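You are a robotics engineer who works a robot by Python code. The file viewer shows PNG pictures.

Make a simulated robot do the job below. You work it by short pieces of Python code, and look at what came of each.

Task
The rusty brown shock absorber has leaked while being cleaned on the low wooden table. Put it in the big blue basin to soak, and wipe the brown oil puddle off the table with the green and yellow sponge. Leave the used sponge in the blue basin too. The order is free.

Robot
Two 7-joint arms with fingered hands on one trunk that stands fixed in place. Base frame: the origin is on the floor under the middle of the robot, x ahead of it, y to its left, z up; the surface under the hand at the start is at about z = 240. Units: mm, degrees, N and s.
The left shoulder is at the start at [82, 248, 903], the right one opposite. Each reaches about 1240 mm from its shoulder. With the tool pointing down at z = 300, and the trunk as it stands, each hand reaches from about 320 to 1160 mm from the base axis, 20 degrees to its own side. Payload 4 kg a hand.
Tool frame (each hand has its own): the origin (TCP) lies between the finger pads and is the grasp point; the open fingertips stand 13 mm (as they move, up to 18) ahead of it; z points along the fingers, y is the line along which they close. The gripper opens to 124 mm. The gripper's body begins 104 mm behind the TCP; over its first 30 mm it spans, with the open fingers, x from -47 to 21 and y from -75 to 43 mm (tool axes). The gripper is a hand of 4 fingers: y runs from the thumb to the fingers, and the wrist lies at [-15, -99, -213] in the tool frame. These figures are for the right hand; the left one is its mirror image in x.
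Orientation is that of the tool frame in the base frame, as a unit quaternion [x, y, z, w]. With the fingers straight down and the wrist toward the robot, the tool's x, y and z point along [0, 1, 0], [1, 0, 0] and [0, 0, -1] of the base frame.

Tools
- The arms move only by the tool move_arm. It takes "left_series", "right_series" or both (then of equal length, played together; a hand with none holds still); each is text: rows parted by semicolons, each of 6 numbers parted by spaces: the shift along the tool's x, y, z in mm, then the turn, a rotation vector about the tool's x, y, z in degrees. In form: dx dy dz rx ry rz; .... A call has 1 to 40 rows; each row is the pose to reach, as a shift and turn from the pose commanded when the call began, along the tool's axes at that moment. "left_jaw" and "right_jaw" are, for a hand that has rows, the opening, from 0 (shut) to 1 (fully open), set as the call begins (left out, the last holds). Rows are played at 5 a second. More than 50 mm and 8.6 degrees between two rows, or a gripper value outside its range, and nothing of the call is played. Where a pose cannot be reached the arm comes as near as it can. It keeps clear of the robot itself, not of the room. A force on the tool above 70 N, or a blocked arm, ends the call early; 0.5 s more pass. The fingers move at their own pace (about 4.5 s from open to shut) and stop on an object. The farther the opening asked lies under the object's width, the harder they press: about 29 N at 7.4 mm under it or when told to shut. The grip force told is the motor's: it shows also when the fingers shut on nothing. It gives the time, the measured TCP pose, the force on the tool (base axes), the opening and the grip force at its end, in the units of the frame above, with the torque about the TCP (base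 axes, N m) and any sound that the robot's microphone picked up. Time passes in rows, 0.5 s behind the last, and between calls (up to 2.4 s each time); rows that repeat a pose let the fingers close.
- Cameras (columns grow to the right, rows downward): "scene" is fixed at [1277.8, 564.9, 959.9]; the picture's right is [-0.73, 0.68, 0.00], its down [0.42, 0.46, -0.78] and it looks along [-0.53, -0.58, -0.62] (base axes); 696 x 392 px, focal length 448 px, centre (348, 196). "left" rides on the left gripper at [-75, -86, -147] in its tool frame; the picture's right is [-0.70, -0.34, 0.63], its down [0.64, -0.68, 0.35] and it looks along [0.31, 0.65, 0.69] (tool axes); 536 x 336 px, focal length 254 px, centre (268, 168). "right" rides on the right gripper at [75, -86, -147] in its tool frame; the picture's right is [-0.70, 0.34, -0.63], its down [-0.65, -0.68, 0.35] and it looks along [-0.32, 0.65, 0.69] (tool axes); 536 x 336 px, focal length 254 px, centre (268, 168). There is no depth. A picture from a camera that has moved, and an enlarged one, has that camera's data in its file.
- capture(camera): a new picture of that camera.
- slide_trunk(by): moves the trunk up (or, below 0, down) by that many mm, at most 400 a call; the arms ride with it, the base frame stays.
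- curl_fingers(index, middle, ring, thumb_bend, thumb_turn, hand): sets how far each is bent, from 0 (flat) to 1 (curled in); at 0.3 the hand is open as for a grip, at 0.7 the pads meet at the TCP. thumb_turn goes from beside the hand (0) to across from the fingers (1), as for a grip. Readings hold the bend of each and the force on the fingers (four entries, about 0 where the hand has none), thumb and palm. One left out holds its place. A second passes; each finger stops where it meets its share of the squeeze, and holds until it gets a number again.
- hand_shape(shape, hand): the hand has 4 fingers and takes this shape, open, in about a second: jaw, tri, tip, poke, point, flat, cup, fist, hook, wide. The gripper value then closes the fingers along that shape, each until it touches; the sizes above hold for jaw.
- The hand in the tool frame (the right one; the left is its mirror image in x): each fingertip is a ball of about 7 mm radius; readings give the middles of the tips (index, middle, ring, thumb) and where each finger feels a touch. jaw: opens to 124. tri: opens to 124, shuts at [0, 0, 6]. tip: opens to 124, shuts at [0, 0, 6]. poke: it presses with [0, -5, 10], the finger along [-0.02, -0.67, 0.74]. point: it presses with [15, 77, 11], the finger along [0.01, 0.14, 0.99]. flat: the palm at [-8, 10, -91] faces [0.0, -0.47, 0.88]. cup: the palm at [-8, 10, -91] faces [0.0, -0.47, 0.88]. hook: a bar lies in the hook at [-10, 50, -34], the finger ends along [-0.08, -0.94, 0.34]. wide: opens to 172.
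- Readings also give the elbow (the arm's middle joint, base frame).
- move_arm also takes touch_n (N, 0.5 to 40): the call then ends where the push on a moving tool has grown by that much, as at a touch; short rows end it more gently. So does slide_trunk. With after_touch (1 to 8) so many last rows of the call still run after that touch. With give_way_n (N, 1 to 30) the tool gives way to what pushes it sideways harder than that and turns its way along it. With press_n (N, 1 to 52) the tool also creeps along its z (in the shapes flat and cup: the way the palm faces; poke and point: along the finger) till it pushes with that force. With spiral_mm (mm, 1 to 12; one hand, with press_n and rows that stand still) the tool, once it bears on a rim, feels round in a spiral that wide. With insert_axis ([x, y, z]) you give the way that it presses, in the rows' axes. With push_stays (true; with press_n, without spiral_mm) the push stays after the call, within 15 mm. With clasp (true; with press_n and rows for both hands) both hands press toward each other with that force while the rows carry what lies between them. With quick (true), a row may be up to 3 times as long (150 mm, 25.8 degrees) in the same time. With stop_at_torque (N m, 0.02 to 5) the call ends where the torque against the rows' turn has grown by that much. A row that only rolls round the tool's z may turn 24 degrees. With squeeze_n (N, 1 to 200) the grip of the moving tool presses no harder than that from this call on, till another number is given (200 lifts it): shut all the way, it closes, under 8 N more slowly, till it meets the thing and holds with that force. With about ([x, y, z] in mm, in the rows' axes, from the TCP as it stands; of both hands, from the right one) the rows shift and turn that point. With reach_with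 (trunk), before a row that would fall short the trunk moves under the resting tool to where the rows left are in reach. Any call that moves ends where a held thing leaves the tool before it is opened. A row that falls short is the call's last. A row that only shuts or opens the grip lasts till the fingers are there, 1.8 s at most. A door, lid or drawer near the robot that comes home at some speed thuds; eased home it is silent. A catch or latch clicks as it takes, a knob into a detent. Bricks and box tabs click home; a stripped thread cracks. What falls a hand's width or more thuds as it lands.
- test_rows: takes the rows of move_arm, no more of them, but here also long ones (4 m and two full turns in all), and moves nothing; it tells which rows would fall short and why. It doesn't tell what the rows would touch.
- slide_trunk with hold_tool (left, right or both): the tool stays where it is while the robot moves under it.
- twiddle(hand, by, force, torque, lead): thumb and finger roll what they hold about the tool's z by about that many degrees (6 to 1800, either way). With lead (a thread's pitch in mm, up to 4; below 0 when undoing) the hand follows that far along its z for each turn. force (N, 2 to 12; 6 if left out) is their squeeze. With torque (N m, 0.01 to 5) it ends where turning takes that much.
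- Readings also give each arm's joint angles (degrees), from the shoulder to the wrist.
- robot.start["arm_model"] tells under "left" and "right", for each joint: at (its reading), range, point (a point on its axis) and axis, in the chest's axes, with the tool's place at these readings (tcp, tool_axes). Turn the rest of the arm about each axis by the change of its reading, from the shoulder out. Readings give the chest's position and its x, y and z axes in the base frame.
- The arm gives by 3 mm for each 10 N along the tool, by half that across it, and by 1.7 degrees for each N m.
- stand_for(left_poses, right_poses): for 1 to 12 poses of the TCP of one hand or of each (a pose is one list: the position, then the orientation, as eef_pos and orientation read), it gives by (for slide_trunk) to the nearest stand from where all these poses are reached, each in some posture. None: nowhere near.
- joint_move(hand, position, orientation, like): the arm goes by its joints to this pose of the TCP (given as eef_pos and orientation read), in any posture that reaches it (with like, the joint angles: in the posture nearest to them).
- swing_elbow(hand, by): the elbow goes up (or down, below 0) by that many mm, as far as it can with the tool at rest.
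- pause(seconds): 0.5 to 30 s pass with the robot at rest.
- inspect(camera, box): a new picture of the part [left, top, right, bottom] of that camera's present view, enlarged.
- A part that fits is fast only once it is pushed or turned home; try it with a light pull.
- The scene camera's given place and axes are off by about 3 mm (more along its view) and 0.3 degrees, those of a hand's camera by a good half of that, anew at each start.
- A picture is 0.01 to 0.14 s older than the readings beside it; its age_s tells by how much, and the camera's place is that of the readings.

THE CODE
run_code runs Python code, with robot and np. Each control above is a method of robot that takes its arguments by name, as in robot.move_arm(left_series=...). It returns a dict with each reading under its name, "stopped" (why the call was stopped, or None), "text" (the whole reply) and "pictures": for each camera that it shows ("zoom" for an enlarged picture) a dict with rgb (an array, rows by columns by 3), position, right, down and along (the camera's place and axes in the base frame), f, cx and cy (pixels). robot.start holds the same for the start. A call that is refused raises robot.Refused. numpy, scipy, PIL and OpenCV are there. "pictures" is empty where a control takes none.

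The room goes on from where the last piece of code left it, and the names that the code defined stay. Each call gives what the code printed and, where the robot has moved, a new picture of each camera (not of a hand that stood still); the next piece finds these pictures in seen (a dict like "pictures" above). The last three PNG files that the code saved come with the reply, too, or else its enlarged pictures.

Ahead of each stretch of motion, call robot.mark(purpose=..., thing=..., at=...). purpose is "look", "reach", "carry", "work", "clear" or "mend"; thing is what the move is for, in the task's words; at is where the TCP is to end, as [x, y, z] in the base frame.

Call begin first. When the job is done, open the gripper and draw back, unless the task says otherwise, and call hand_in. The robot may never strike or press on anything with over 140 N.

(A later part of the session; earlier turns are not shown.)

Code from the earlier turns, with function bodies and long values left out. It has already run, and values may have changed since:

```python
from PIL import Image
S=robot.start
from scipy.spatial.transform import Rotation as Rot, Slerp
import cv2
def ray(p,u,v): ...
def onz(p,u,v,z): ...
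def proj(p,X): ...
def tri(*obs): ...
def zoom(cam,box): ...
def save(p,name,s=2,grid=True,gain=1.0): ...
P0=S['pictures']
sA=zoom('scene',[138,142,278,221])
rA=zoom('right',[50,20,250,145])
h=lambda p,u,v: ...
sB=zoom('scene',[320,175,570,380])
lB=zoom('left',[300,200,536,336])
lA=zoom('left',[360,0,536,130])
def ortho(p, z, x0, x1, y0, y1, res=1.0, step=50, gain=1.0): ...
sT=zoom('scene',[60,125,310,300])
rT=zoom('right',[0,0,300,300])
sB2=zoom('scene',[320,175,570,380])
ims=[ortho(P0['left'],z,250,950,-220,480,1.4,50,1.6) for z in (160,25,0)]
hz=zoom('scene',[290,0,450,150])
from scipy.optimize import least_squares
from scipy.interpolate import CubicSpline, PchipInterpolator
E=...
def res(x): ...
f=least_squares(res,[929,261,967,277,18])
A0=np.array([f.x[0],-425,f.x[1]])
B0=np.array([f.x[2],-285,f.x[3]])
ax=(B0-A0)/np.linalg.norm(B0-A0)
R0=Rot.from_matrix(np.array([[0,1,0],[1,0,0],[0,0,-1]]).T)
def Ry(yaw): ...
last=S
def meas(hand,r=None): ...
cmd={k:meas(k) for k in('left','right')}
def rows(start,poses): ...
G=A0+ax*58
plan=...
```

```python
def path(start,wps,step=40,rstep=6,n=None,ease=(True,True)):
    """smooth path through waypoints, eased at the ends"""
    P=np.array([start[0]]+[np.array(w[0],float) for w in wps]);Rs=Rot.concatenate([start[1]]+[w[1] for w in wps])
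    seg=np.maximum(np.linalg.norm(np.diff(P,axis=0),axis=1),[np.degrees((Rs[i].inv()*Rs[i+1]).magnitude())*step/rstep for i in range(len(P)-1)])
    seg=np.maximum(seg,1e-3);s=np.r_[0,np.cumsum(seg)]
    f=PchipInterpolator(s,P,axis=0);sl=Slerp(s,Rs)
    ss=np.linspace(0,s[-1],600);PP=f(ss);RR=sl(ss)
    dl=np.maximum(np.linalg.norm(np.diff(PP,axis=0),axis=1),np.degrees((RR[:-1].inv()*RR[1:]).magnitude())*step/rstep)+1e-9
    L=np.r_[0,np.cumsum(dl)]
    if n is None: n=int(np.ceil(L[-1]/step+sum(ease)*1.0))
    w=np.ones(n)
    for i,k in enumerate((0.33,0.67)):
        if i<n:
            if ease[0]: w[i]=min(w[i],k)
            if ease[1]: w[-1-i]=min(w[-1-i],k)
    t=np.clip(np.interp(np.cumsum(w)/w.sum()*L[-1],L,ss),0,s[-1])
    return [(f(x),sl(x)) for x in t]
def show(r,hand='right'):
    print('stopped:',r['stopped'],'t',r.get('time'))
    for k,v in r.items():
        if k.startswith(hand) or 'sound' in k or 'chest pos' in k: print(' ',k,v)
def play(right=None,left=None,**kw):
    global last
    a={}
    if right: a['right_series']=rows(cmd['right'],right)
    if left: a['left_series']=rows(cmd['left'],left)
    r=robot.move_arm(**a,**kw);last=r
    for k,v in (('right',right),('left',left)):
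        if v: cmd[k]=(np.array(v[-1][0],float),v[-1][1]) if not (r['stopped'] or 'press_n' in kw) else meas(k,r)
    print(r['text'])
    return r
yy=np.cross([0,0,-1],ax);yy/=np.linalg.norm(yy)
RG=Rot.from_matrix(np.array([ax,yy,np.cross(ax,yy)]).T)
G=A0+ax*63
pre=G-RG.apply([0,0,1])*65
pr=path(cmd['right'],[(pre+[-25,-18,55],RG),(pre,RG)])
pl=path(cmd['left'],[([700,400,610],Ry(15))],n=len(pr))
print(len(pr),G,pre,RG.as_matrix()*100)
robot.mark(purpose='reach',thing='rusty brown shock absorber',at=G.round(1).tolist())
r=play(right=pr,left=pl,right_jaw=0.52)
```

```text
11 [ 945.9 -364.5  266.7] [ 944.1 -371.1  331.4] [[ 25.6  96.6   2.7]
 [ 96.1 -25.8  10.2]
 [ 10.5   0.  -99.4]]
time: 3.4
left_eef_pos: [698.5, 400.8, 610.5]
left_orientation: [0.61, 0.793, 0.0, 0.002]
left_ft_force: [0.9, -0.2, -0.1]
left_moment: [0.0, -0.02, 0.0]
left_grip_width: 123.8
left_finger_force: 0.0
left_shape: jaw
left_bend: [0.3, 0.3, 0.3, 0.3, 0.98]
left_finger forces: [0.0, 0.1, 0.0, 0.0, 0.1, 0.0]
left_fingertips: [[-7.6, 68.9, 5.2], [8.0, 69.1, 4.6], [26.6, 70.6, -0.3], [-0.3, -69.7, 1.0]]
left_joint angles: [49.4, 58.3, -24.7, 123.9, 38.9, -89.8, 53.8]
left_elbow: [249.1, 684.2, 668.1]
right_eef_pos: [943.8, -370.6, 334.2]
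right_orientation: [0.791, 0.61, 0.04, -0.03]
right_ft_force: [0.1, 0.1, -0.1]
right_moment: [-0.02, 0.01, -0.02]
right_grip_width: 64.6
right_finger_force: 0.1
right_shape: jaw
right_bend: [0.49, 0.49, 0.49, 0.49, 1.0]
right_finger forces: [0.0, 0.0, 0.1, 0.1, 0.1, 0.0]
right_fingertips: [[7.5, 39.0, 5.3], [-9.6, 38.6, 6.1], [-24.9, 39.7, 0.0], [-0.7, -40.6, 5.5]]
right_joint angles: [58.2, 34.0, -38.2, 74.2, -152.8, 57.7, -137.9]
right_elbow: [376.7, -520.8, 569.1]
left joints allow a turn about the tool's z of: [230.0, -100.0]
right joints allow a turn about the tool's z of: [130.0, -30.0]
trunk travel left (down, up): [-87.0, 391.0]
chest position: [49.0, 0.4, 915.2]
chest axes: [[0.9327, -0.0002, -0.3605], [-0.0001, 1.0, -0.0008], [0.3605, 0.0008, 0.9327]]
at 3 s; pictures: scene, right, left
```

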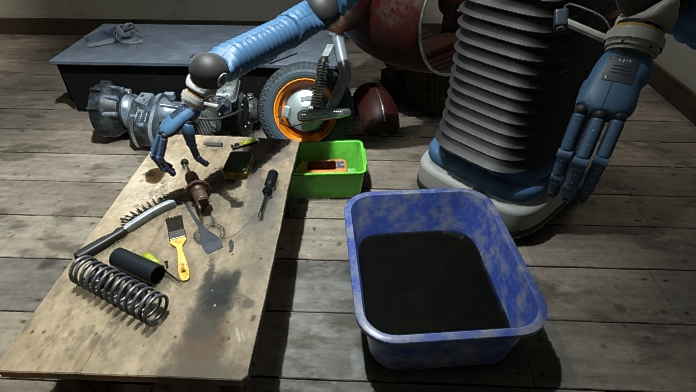

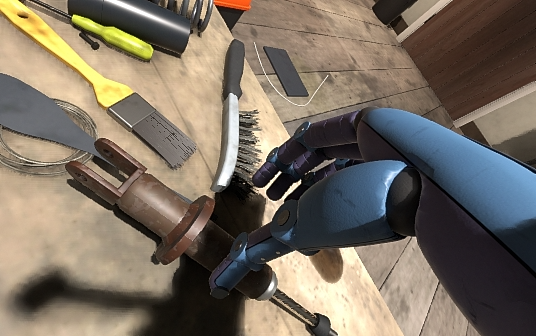

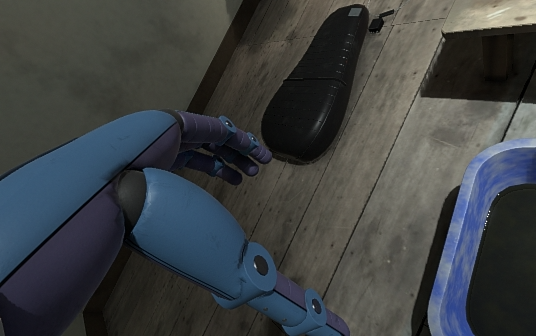

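```python
def overlay(p,name,lines=(),pts=(),s=2,gain=1.4):
    im=(np.clip((p['rgb']/255.)**(1/gain),0,1)*255).astype(np.uint8)
    im=cv2.resize(im,None,fx=s,fy=s,interpolation=cv2.INTER_CUBIC)
    for L in lines:
        uv=(proj(p,np.array(L))*s).astype(np.int32);cv2.polylines(im,[uv],False,(0,255,0),1,cv2.LINE_AA)
    for q in pts:
        uv=proj(p,q)*s;cv2.drawMarker(im,(int(uv[0]),int(uv[1])),(255,0,0),0,9,1)
    Image.fromarray(im).save(name)
def circ(c,a,rad):
    u=np.cross(a,[0.01,0.02,1]);u/=np.linalg.norm(u);v=np.cross(a,u)
    return [c+rad*(u*np.cos(t)+v*np.sin(t)) for t in np.linspace(0,2*np.pi,50)]
zz=robot.inspect(camera='right',box=[50,110,350,336]);p=zz['pictures']['zoom'];print(zz['text'][:600],p['position'])
Ls=[circ(A0,ax,16.4),circ(B0,ax,16.4),circ(G,ax,16.4),circ(A0+ax*91,ax,33),circ(A0+ax*101,ax,33),[A0-ax*120,B0+ax*45]]
tips=[G+RG.apply(t) for t in last['right_fingertips']]
overlay(p,'a.png',Ls,tips);overlay(rA,'b.png',Ls,tips);overlay(zoom('scene',[130,110,270,220]),'c.png',Ls,tips+[meas('right')[0]+meas('right')[1].apply(t) for t in last['right_fingertips']])
```

```text
1.49 times; it has an f, cx and cy of its own [ 876.5 -290.   488. ]
at 3 s; pictures: a.png, b.png, c.png
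```

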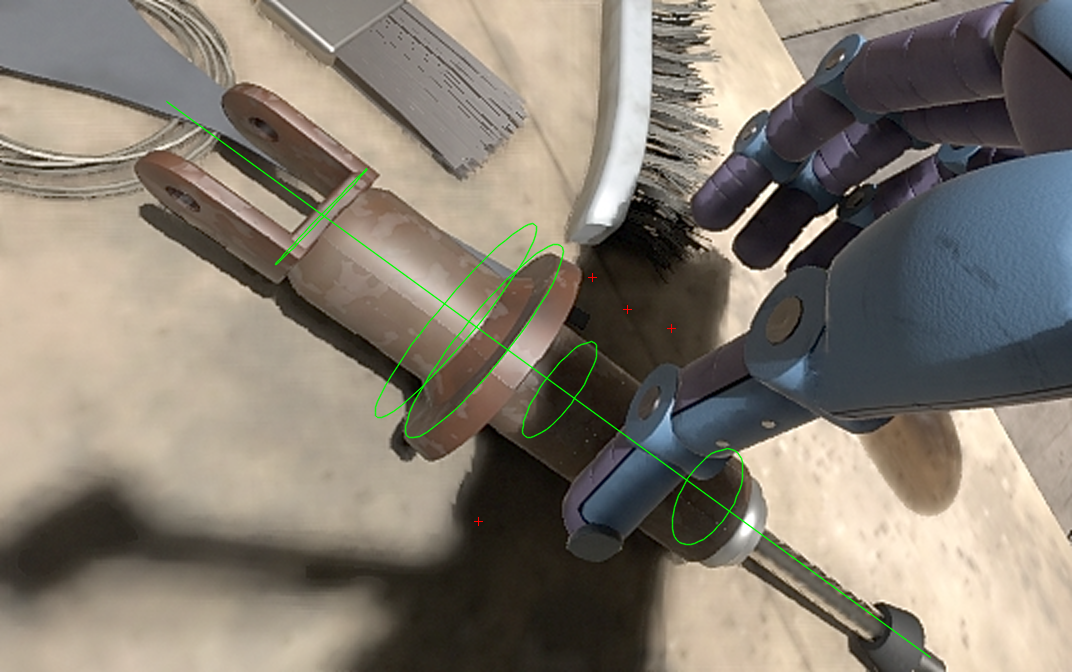

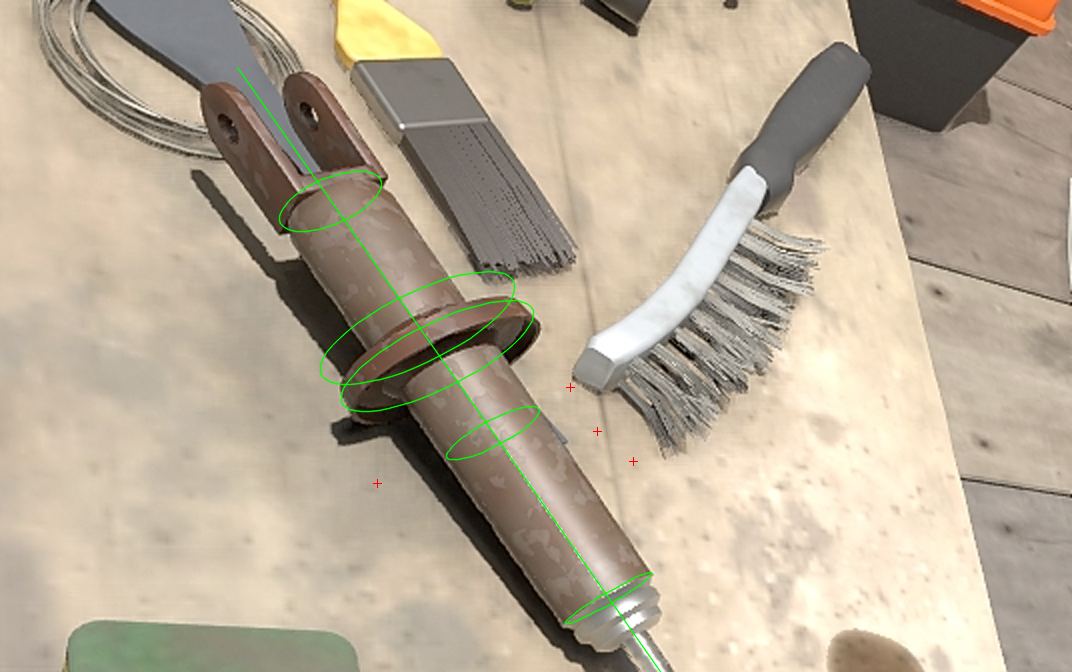

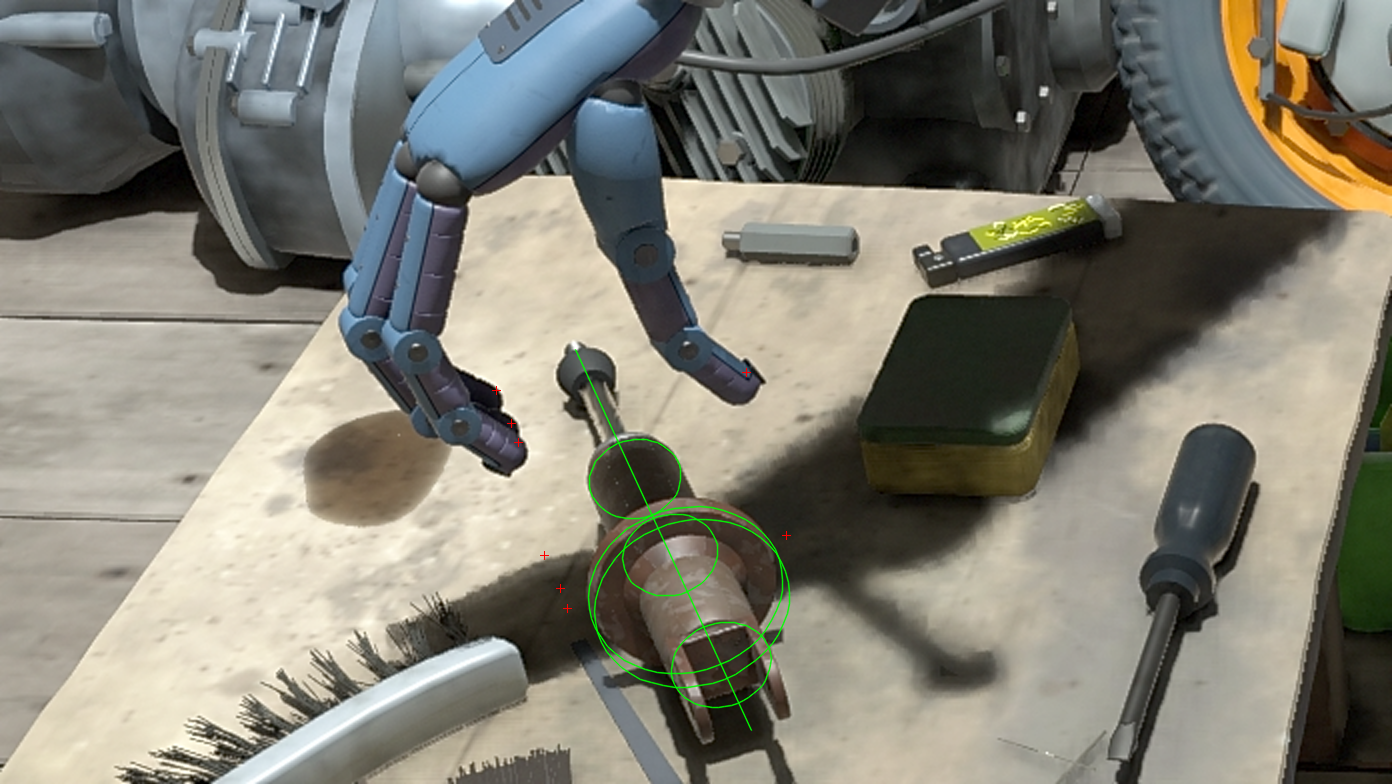

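```python
G=A0+ax*61+[0,0,-2]
robot.mark(purpose='reach',thing='rusty brown shock absorber',at=G.round(1).tolist())
r=play(right=path(cmd['right'],[(G,RG)],step=20))
if not r['stopped'] and np.linalg.norm(r['right_ft_force'])<4:
    r=play(right=[(G,RG)]*2,right_jaw=0.0)
```

```text
time: 5.8
left_eef_pos: [698.6, 400.9, 610.4]
left_orientation: [0.61, 0.793, 0.0, 0.002]
left_ft_force: [-0.7, 0.5, -0.4]
left_moment: [-0.05, 0.01, 0.01]
left_grip_width: 123.8
left_finger_force: 0.1
left_shape: jaw
left_bend: [0.3, 0.3, 0.3, 0.3, 0.98]
left_finger forces: [0.1, 0.1, 0.0, 0.1, 0.0, 0.1]
left_fingertips: [[-7.6, 68.9, 5.2], [8.0, 69.1, 4.6], [26.6, 70.6, -0.3], [-0.3, -69.7, 1.0]]
left_joint angles: [49.4, 58.3, -24.7, 123.9, 38.9, -89.7, 53.8]
left_elbow: [249.1, 684.2, 668.1]
right_eef_pos: [947.2, -365.3, 267.3]
right_orientation: [0.791, 0.61, 0.04, -0.03]
right_ft_force: [0.0, 0.2, 0.7]
right_moment: [0.04, 0.0, 0.0]
right_grip_width: 64.6
right_finger_force: 0.0
right_shape: jaw
right_bend: [0.49, 0.49, 0.49, 0.49, 1.0]
right_finger forces: [0.0, 0.0, 0.0, 0.1, 0.0, 0.0]
right_fingertips: [[7.5, 39.0, 5.3], [-9.6, 38.6, 6.1], [-24.9, 39.7, 0.0], [-0.7, -40.6, 5.5]]
right_joint angles: [57.6, 31.3, -40.3, 67.2, -154.4, 51.2, -137.6]
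right_elbow: [375.1, -499.0, 550.8]
right joints allow a turn about the tool's z of: [110.0, -20.0]
trunk travel left (down, up): [-87.0, 391.0]
chest position: [49.1, 0.5, 915.2]
chest axes: [[0.9327, -0.0003, -0.3606], [0.0, 1.0, -0.0009], [0.3606, 0.0009, 0.9327]]
time: 8.4
left_eef_pos: [698.6, 400.9, 610.4]
left_orientation: [0.61, 0.793, 0.0, 0.002]
left_ft_force: [0.1, 0.5, -0.5]
left_mean force: [-0.19, -0.28, 0.13]
left_moment: [-0.01, 0.03, 0.01]
left_grip_width: 123.8
left_finger_force: 0.0
left_shape: jaw
left_bend: [0.3, 0.3, 0.3, 0.3, 0.98]
left_finger forces: [0.0, 0.0, 0.0, 0.0, 0.0, 0.1]
left_fingertips: [[-7.6, 68.9, 5.2], [8.0, 69.1, 4.6], [26.6, 70.6, -0.3], [-0.3, -69.7, 1.0]]
left_joint angles: [49.4, 58.3, -24.7, 123.9, 38.9, -89.7, 53.8]
left_elbow: [249.1, 684.2, 668.1]
right_eef_pos: [946.7, -363.9, 268.6]
right_orientation: [0.79, 0.611, 0.043, -0.03]
right_ft_force: [2.0, 0.2, 1.8]
right_mean force: [0.36, -0.16, 0.55]
right_moment: [0.02, -0.1, 0.09]
right_grip_width: 32.6
right_finger_force: 28.9
right_shape: jaw
right_bend: [0.64, 0.64, 0.64, 0.53, 1.0]
right_finger forces: [16.6, 9.9, 5.7, 0.1, 31.2, 0.0]
right_fingertips: [[6.1, 15.1, 5.5], [-10.1, 14.5, 5.4], [-24.8, 15.8, 1.5], [0.2, -30.0, 8.0]]
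right_touch: [[7.0, 11.1, 5.0], [-10.3, 11.0, 3.8], [-25.3, 12.1, -0.2], [2.8, -18.5, -8.7]]
right_joint angles: [57.6, 31.3, -40.3, 67.2, -154.3, 51.0, -137.7]
right_elbow: [375.1, -499.0, 550.8]
right joints allow a turn about the tool's z of: [110.0, -20.0]
trunk travel left (down, up): [-87.0, 391.0]
chest position: [48.9, 0.6, 915.2]
chest axes: [[0.9328, -0.0003, -0.3604], [0.0, 1.0, -0.001], [0.3604, 0.0009, 0.9328]]
at 8 s; pictures: scene, right
```

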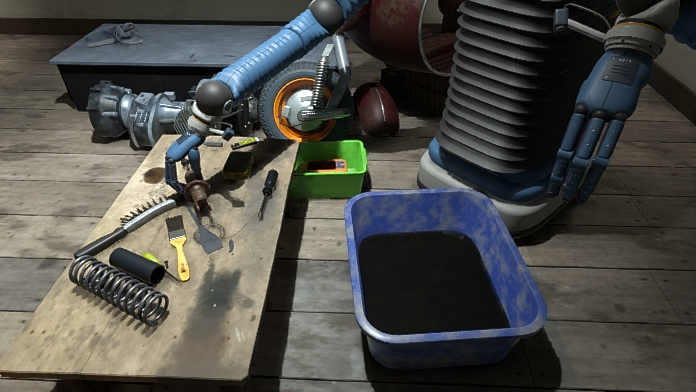

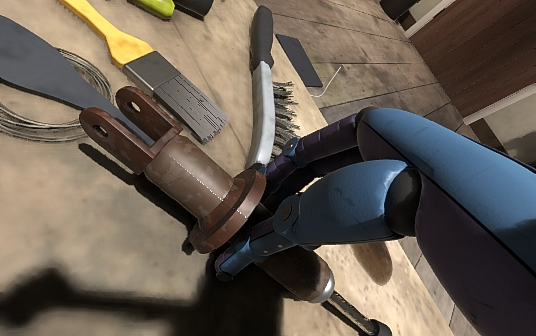

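```python
def play(right=None,left=None,**kw):
    global last
    a={}
    if right: a['right_series']=rows(cmd['right'],right)
    if left: a['left_series']=rows(cmd['left'],left)
    r=robot.move_arm(**a,**kw);last=r
    for k,v in (('right',right),('left',left)):
        if v: cmd[k]=(np.array(v[-1][0],float),v[-1][1]) if not (r['stopped'] or 'press_n' in kw) else meas(k,r)
    print('stopped:',r['stopped']);print('\n'.join(l for l in r['text'].split('\n') if not l.startswith(('left','chest axes','trunk','right_shape'))))
    return r
save(zoom('right',[150,120,350,300]),'a.png',grid=False,gain=1.7)
eL=np.array([0.62,0.784,0]);eS=np.array([0.784,-0.62,0]);BC=np.array([598,135,0.])
PL=BC+eL*27-eS*35+[0,0,34]
robot.mark(purpose='carry',thing='rusty brown shock absorber',at=PL.round(1).tolist())
r=play(right=path(cmd['right'],[(G+[-4,0,55],RG)],step=20))
save(zoom('scene',[130,100,270,220]),'b.png',grid=False,gain=1.4)
```

```text
stopped: None
time: 9.9
right_eef_pos: [941.7, -365.0, 321.2]
right_orientation: [0.79, 0.61, 0.042, -0.031]
right_ft_force: [-0.6, 0.1, -6.8]
right_moment: [0.09, -0.05, 0.0]
right_grip_width: 30.4
right_finger_force: 29.1
right_bend: [0.64, 0.64, 0.65, 0.54, 1.0]
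right_finger forces: [18.4, 9.9, 4.4, 0.0, 30.6, 0.0]
right_fingertips: [[6.5, 15.9, 5.8], [-10.3, 15.8, 7.1], [-26.0, 14.7, 1.2], [-1.1, -29.8, 8.0]]
right_touch: [[7.4, 12.0, 5.5], [-10.1, 10.7, 4.9], [-25.1, 11.1, 1.3], [0.9, -17.5, -8.6]]
right_joint angles: [58.0, 33.8, -39.2, 73.8, -153.2, 56.7, -136.9]
right_elbow: [373.3, -518.8, 566.0]
right joints allow a turn about the tool's z of: [130.0, -30.0]
chest position: [50.1, 0.3, 913.8]
at 10 s; pictures: scene, right, a.png, b.png
```

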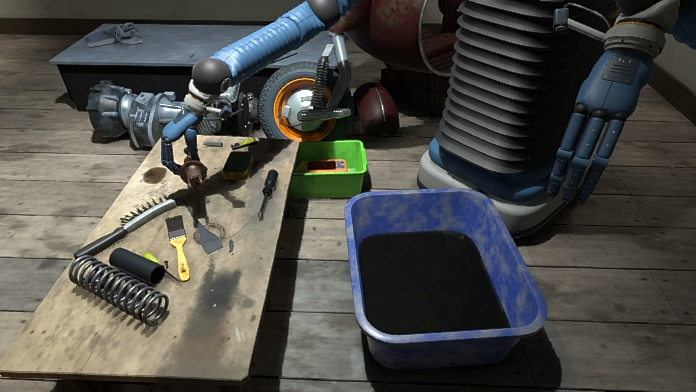

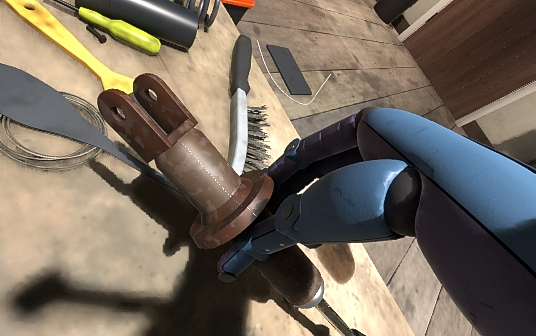

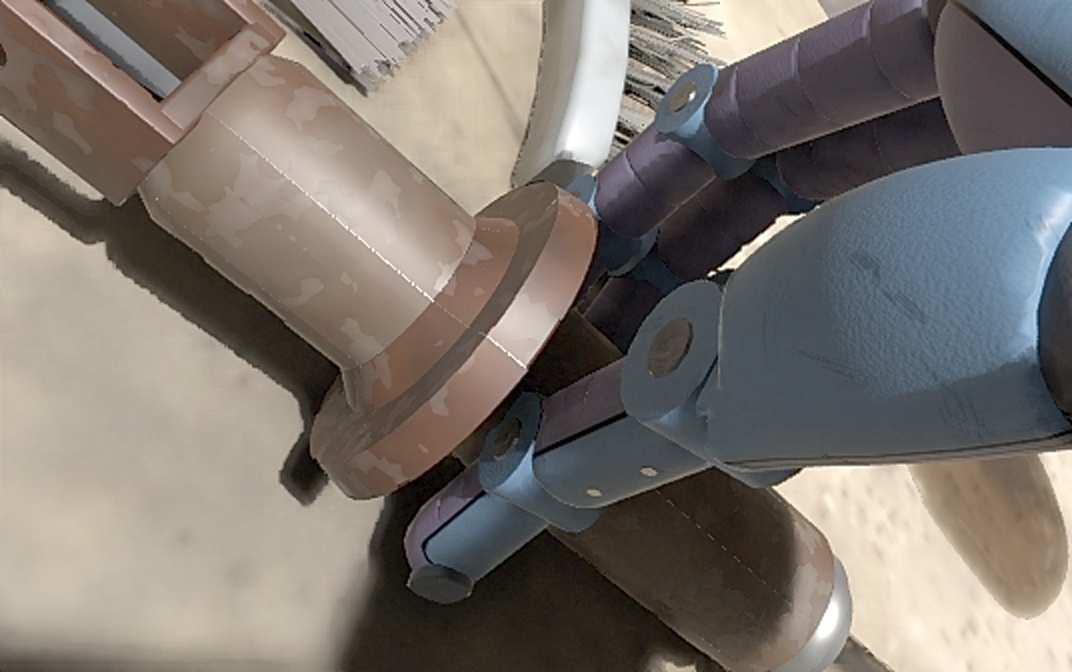

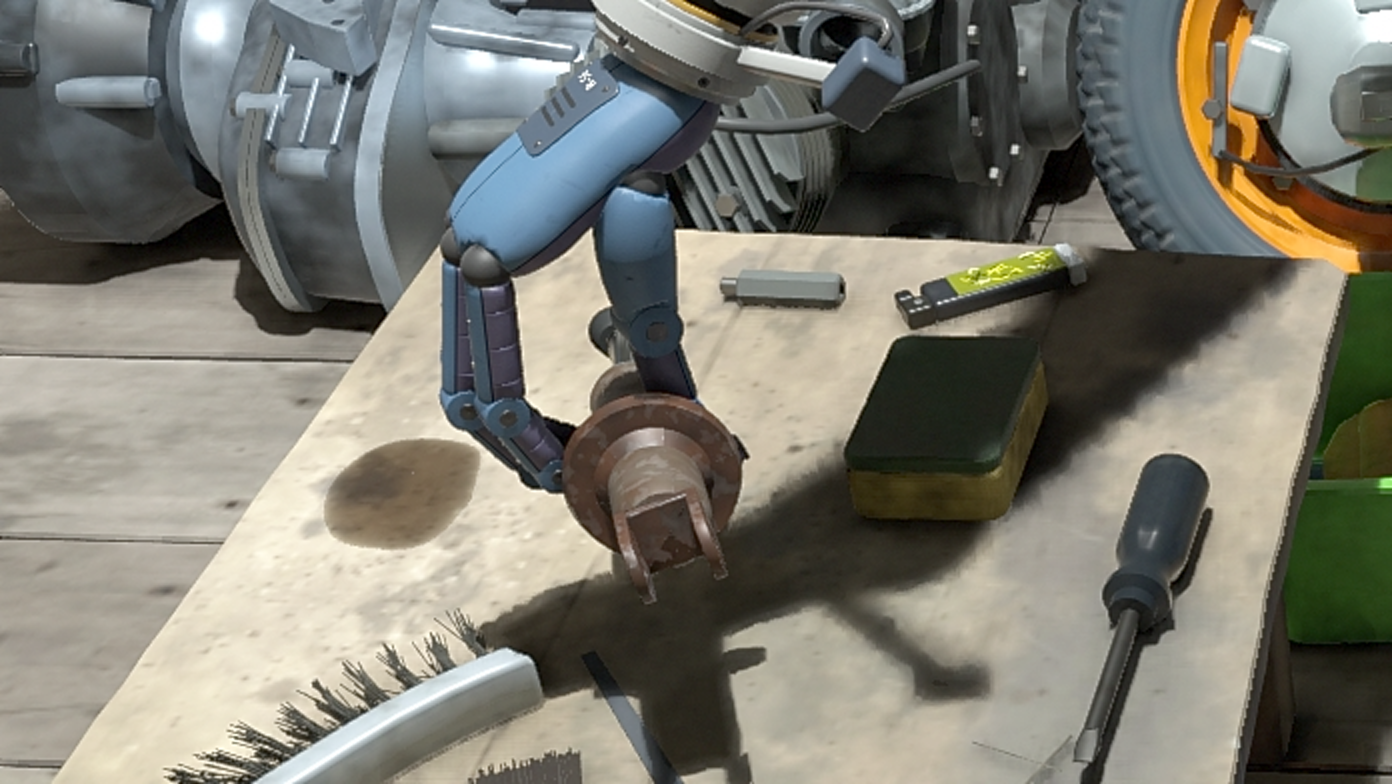

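```python
s1=zoom('scene',[160,140,240,205]);r1=robot.capture(camera='right')['pictures']['right']
save(s1,'a.png',gain=1.5);save(r1,'b.png',gain=1.6)
r2=zoom('right',[230,220,400,336]);save(r2,'c.png',gain=1.6)
```

```text
at 10 s; pictures: a.png, b.png, c.png
```

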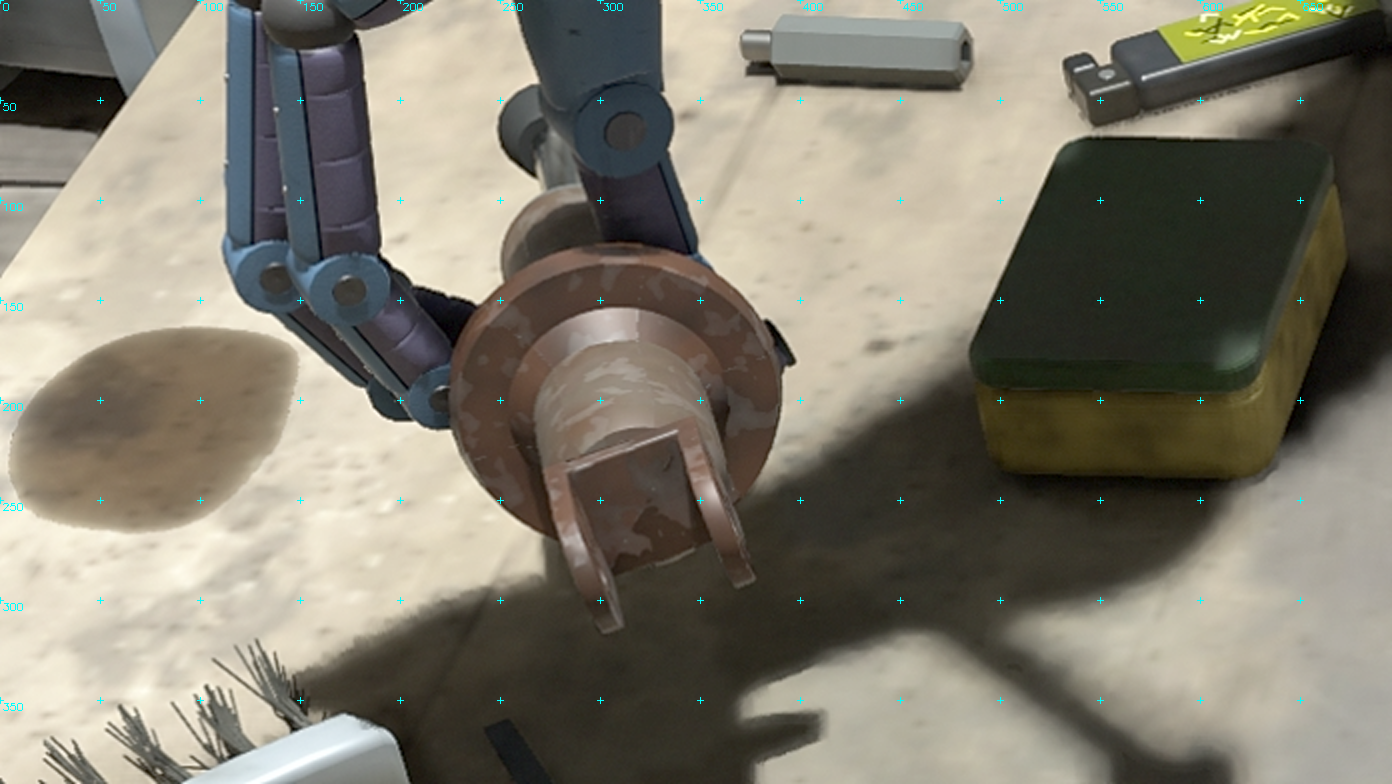

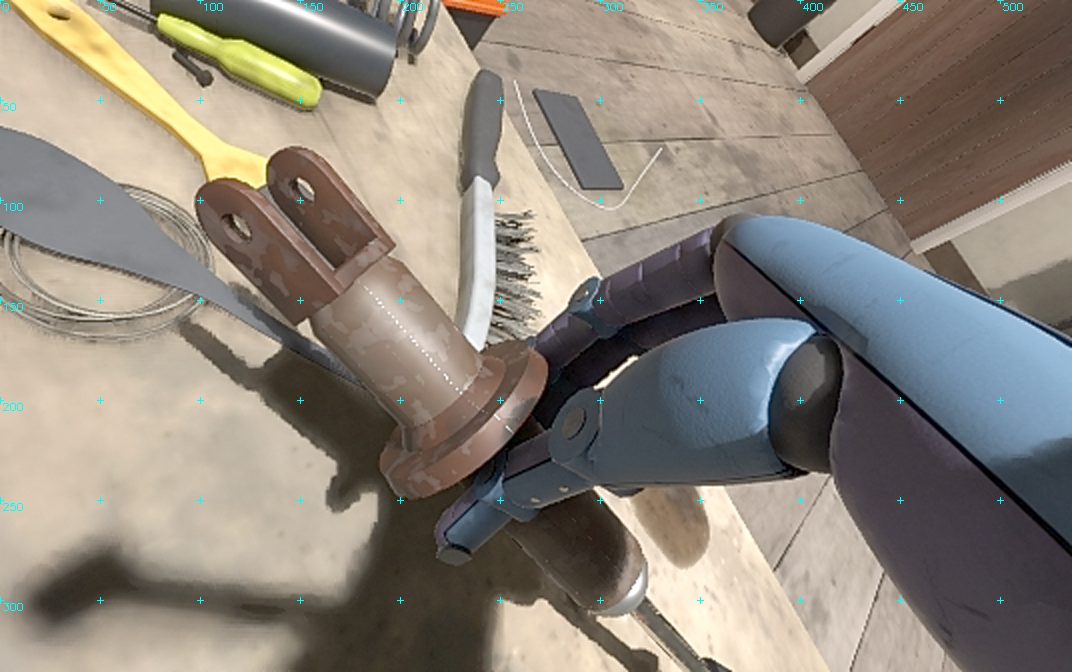

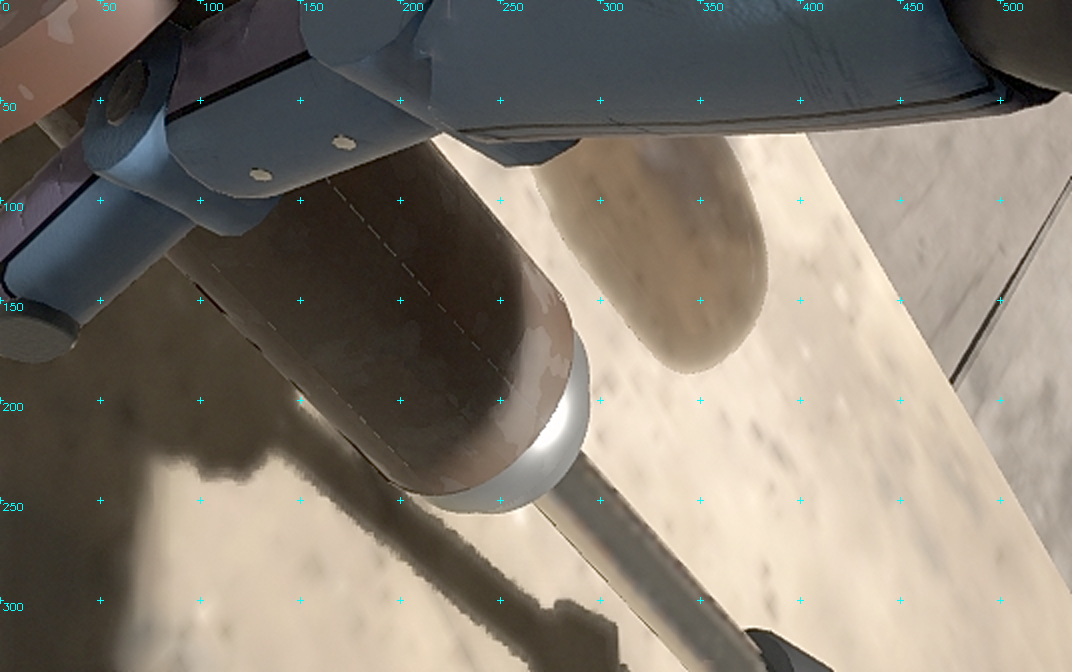

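```python
f1=tri(h(s1,610,620),h(r1,282,152));f2=tri(h(s1,743,574),h(r1,209,184));fl=tri(h(s1,617,400),h(r1,465,420));bp=tri(h(s1,548,130),h(r1,715,685))
print(f1,f2,fl,bp)
fk=(f1[0]+f2[0])/2;a2=fk-bp[0];a2/=np.linalg.norm(a2);print(a2*100,np.degrees(np.arcsin(a2[2])),np.degrees(np.arctan2(a2[0],a2[1])))
print(RG.inv().apply(fl[0]-meas('right')[0]),RG.inv().apply(a2)*100)
```

```text
(array([ 995.4, -259.2,  342.6]), [2.4, 2.4]) (array([ 971.3, -250.5,  345.2]), [1.5, 1.5]) (array([ 948.7, -348. ,  322.2]), [1.1, 1.1]) (array([ 888.3, -517.4,  281.6]), [0.0, 0.0])
[33.2 91.8 21.8] 12.574103509052577 19.91046876985948
[18.2  2.4  1. ] [ 99.    8.5 -11.4]
at 10 s; pictures: none, as the robot has not moved
```

```python
RP=Ry(-33.5)
print(PL)
pr=path(cmd['right'],[([912,-318,358],Ry(-16.5)),([665,75,335],Ry(-31)),([PL[0]+6,PL[1]-8,245],RP),([PL[0],PL[1],90],RP)],step=34)
print(len(pr));print(robot.test_rows(right_series=rows(cmd['right'],pr))['text'])
robot.mark(purpose='carry',thing='rusty brown shock absorber',at=PL.round(1).tolist())
r=play(right=pr)
```

```text
[587.3 177.9  34. ]
27
every row is in reach
right fingertips at the last pose, as now bent (base frame): [[605.0, 175.0, 84.0], [596.0, 162.0, 83.0], [587.0, 150.0, 89.0], [562.0, 195.0, 82.0]]
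stopped: None
time: 15.8
right_eef_pos: [588.3, 178.7, 89.8]
right_orientation: [0.88, 0.474, -0.001, 0.004]
right_ft_force: [0.0, 0.1, -6.5]
right_moment: [0.01, -0.02, 0.03]
right_grip_width: 31.4
right_finger_force: 29.0
right_bend: [0.64, 0.64, 0.65, 0.53, 1.0]
right_finger forces: [16.3, 10.2, 4.2, 0.0, 27.2, 0.0]
right_fingertips: [[8.4, 14.9, 6.4], [-8.3, 15.6, 6.8], [-25.4, 14.5, 2.0], [-0.5, -30.6, 7.9]]
right_touch: [[7.9, 12.0, 5.3], [-9.1, 10.5, 5.0], [-24.7, 10.2, 2.2], [1.3, -18.9, -7.4]]
right_joint angles: [68.5, -1.7, -109.9, 70.1, -159.4, 86.1, -49.2]
right_elbow: [458.2, -198.0, 544.3]
right joints allow a turn about the tool's z of: [170.0, -50.0]
chest position: [49.3, 4.2, 914.3]
at 16 s; pictures: scene, right
```

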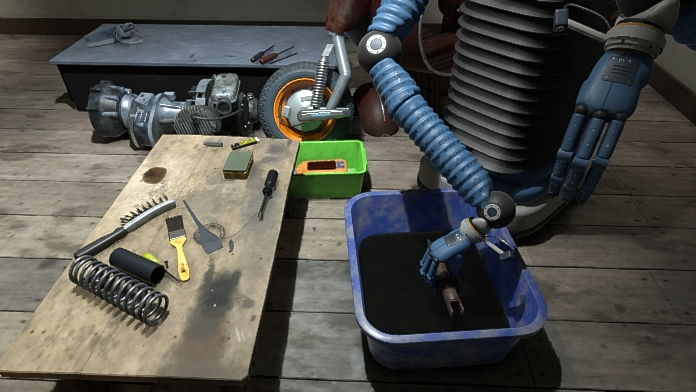

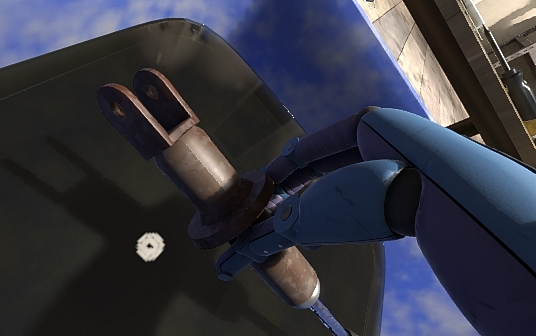

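```python
r=play(right=path(cmd['right'],[([PL[0],PL[1],30],RP)],step=5,ease=(False,False)),touch_n=4.0)
save(zoom('scene',[380,200,540,340]),'a.png',grid=False,gain=1.8)
```

```text
stopped: stopped in row 13 (right hand): the force on the tool changed by as much as was asked; the commanded pose now lies on the row's line, as far along as the tool got
time: 19.1
right_eef_pos: [587.1, 178.2, 34.1]
right_orientation: [0.88, 0.475, -0.001, 0.004]
right_ft_force: [0.0, 0.0, -5.0]
right_moment: [-0.03, -0.02, 0.01]
right_grip_width: 31.1
right_finger_force: 29.3
right_bend: [0.64, 0.64, 0.67, 0.54, 1.0]
right_finger forces: [16.9, 10.2, 5.2, 0.1, 30.4, 0.0]
right_fingertips: [[4.7, 15.9, 6.3], [-9.8, 14.4, 5.2], [-24.9, 13.4, 0.3], [1.7, -28.6, 8.8]]
right_touch: [[4.6, 12.0, 5.4], [-9.2, 10.0, 5.3], [-25.0, 8.5, 1.4], [1.3, -19.2, -5.8]]
right_joint angles: [62.6, -3.9, -107.0, 60.1, -164.7, 80.7, -51.9]
right_elbow: [417.6, -175.0, 508.1]
right joints allow a turn about the tool's z of: [80.0, -50.0]
chest position: [48.8, 4.3, 914.8]
stopped in row 13 (right hand): the force on the tool changed by as much as was asked; the commanded pose now lies on the row's line, as far along as the tool got
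at 19 s; pictures: scene, right, a.png
```

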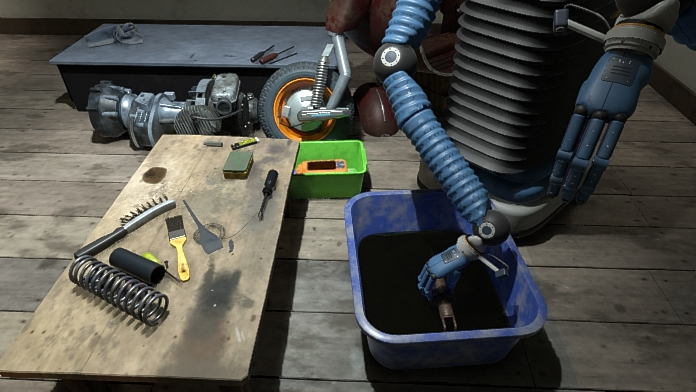

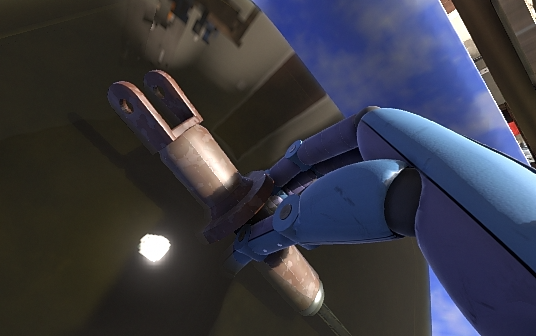

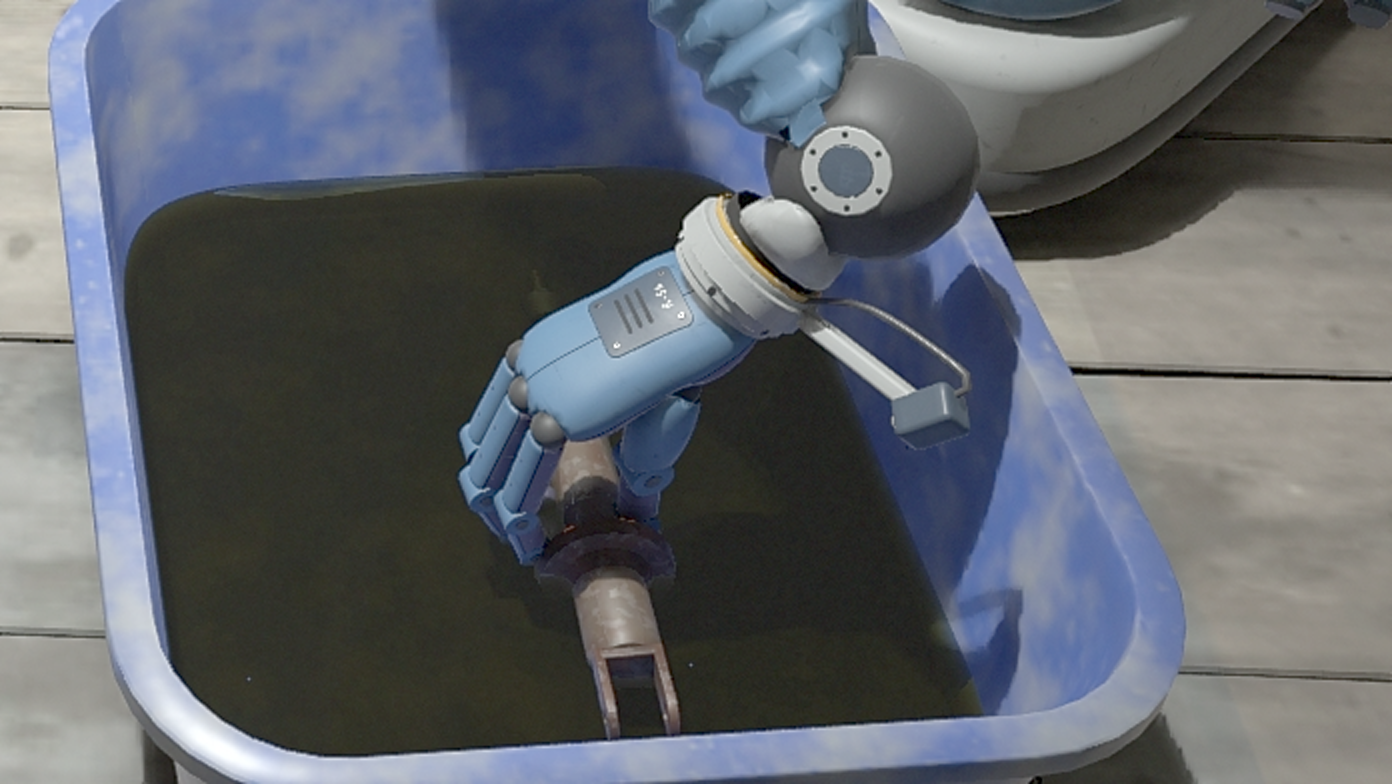

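```python
cmd['right']=(np.array([PL[0],PL[1],34.0]),RP)
robot.mark(purpose='clear',thing='rusty brown shock absorber',at=[PL[0]+4,PL[1]-8,170])
r=play(right=[([PL[0],PL[1],34.0],RP)]*2,right_jaw=0.74)
SC=np.array([802.3,-395.2,265.]);RS=Ry(-45.6)
if r['right_grip_width']>60:
    up=np.array([PL[0]+4,PL[1]-8,170])
    r=play(right=path(cmd['right'],[([PL[0],PL[1],100],RP),(up,RP)],step=40,ease=(True,False)))
    save(zoom('scene',[340,180,560,370]),'a.png',grid=False,gain=1.8)
    if not r['stopped']:
        robot.mark(purpose='reach',thing='green and yellow sponge',at=SC.tolist())
        r=play(right=path(cmd['right'],[([622,90,285],Ry(-35)),([750,-260,350],Ry(-43)),(SC+[0,0,65],RS)],step=44,ease=(False,True)))
```

```text
stopped: None
time: 20.6
right_eef_pos: [588.0, 178.3, 33.8]
right_orientation: [0.88, 0.474, -0.002, 0.004]
right_ft_force: [-0.2, -0.8, 0.3]
right_mean force: [-0.46, -0.32, -0.51]
right_moment: [0.01, -0.05, 0.01]
right_grip_width: 94.7
right_finger_force: 0.1
right_bend: [0.4, 0.4, 0.4, 0.38, 0.99]
right_finger forces: [0.0, 0.0, 0.1, 0.1, 0.0, 0.0]
right_fingertips: [[8.9, 53.5, 4.0], [-8.4, 53.0, 4.0], [-25.3, 53.9, -0.2], [-0.3, -54.5, 5.3]]
right_joint angles: [62.6, -4.0, -107.0, 59.8, -164.7, 80.6, -52.0]
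right_elbow: [415.1, -177.0, 512.3]
right joints allow a turn about the tool's z of: [80.0, -50.0]
chest position: [49.2, 3.1, 916.7]
stopped: None
time: 22.1
right_eef_pos: [591.4, 170.0, 169.0]
right_orientation: [0.88, 0.475, 0.0, 0.004]
right_ft_force: [0.4, -0.6, 0.0]
right_moment: [-0.03, 0.0, -0.01]
right_grip_width: 94.0
right_finger_force: 0.1
right_bend: [0.4, 0.4, 0.4, 0.39, 0.99]
right_finger forces: [0.0, 0.0, 0.0, 0.0, 0.0, 0.0]
right_fingertips: [[8.9, 53.5, 4.0], [-8.4, 53.0, 4.0], [-25.3, 53.9, -0.2], [0.1, -54.1, 5.5]]
right_joint angles: [75.4, 1.1, -110.8, 81.3, -153.8, 91.9, -47.1]
right_elbow: [498.4, -226.0, 591.6]
right joints allow a turn about the tool's z of: [180.0, -60.0]
chest position: [49.4, 2.8, 916.6]
stopped: None
time: 26.0
right_eef_pos: [803.4, -393.3, 331.0]
right_orientation: [0.925, 0.379, -0.001, 0.001]
right_ft_force: [0.5, 0.1, -0.8]
right_moment: [-0.01, 0.05, -0.01]
right_grip_width: 94.0
right_finger_force: 0.0
right_bend: [0.4, 0.4, 0.4, 0.39, 0.99]
right_finger forces: [0.0, 0.0, 0.0, 0.0, 0.0, 0.0]
right_fingertips: [[8.9, 53.5, 4.0], [-8.4, 53.0, 4.0], [-25.3, 53.9, -0.2], [0.1, -54.1, 5.5]]
right_joint angles: [99.4, 49.1, -114.9, 94.5, -142.4, 67.9, -64.6]
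right_elbow: [436.8, -621.3, 813.6]
right joints allow a turn about the tool's z of: [280.0, -70.0]
chest position: [50.7, 0.4, 913.8]
at 26 s; pictures: scene, right, a.png
```

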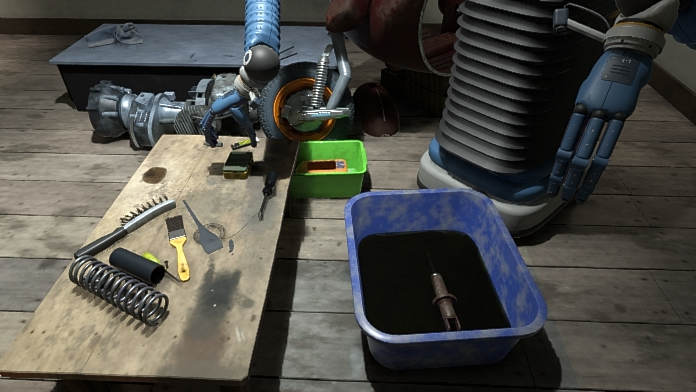

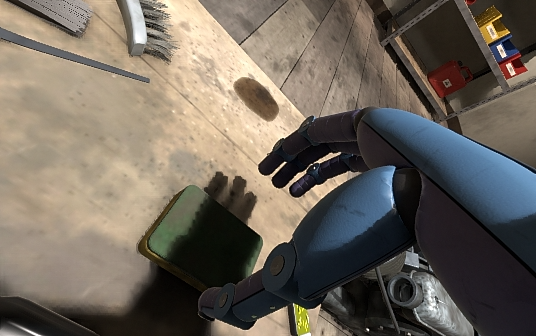

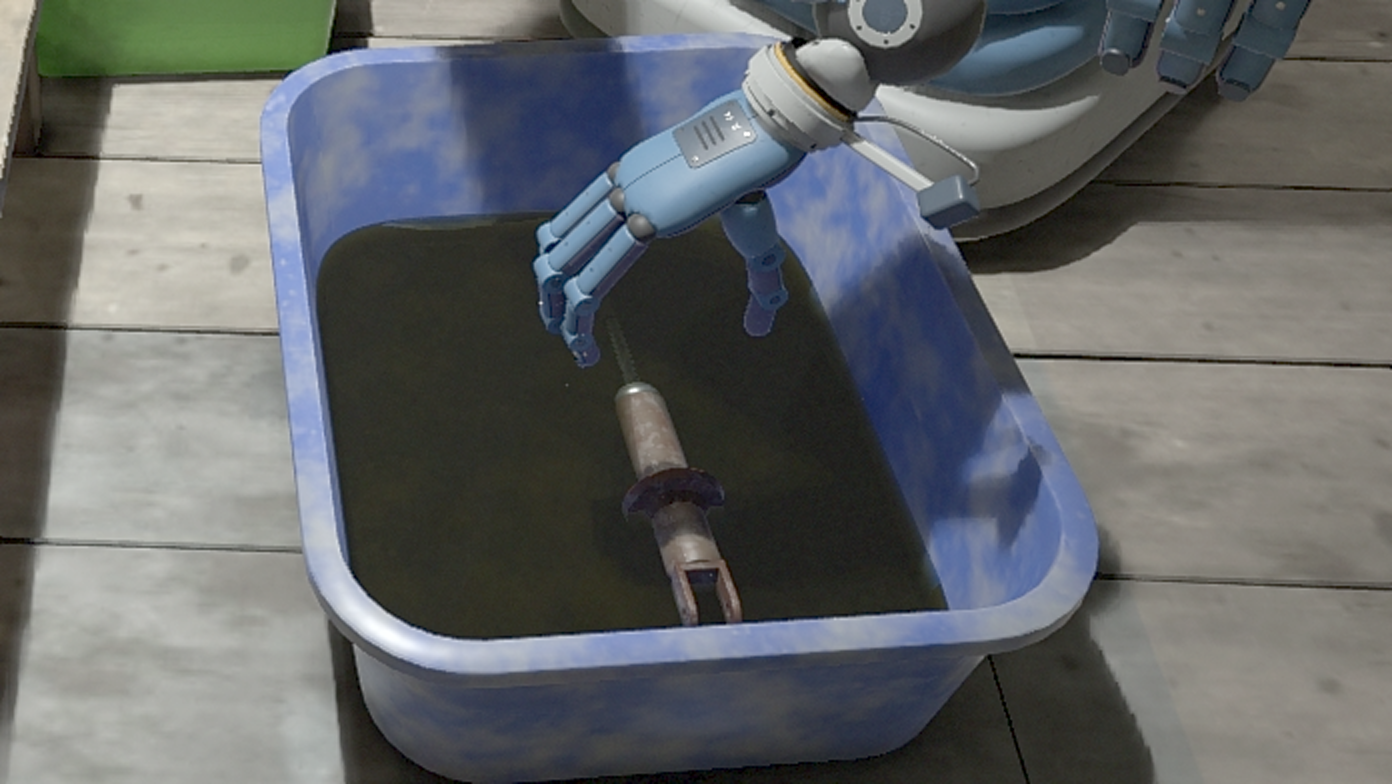

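```python
ex=RS.apply([1,0,0]);ey=RS.apply([0,1,0])
def box(c,z,a=47.8,b=32.8,ex=ex,ey=ey):
    c=np.array([c[0],c[1],z]);return [c+ex*a*i+ey*b*j for i,j in [(1,1),(1,-1),(-1,-1),(-1,1),(1,1)]]
p=zoom('right',[0,150,300,336])
Ls=[box(SC,269),box(SC,238)]
tips=[SC+RS.apply(t) for t in last['right_fingertips']]
overlay(p,'a.png',Ls,tips);overlay(zoom('scene',[180,110,300,200]),'b.png',Ls,tips)
pr0=zoom('right',[100,0,340,160]);ps0=zoom('scene',[115,140,225,215])
Image.fromarray(np.hstack([ortho(q,238,860,1120,-660,-360,0.45) for q in (pr0,ps0)])).save('c.png')
```

```text
at 26 s; pictures: a.png, b.png, c.png
```

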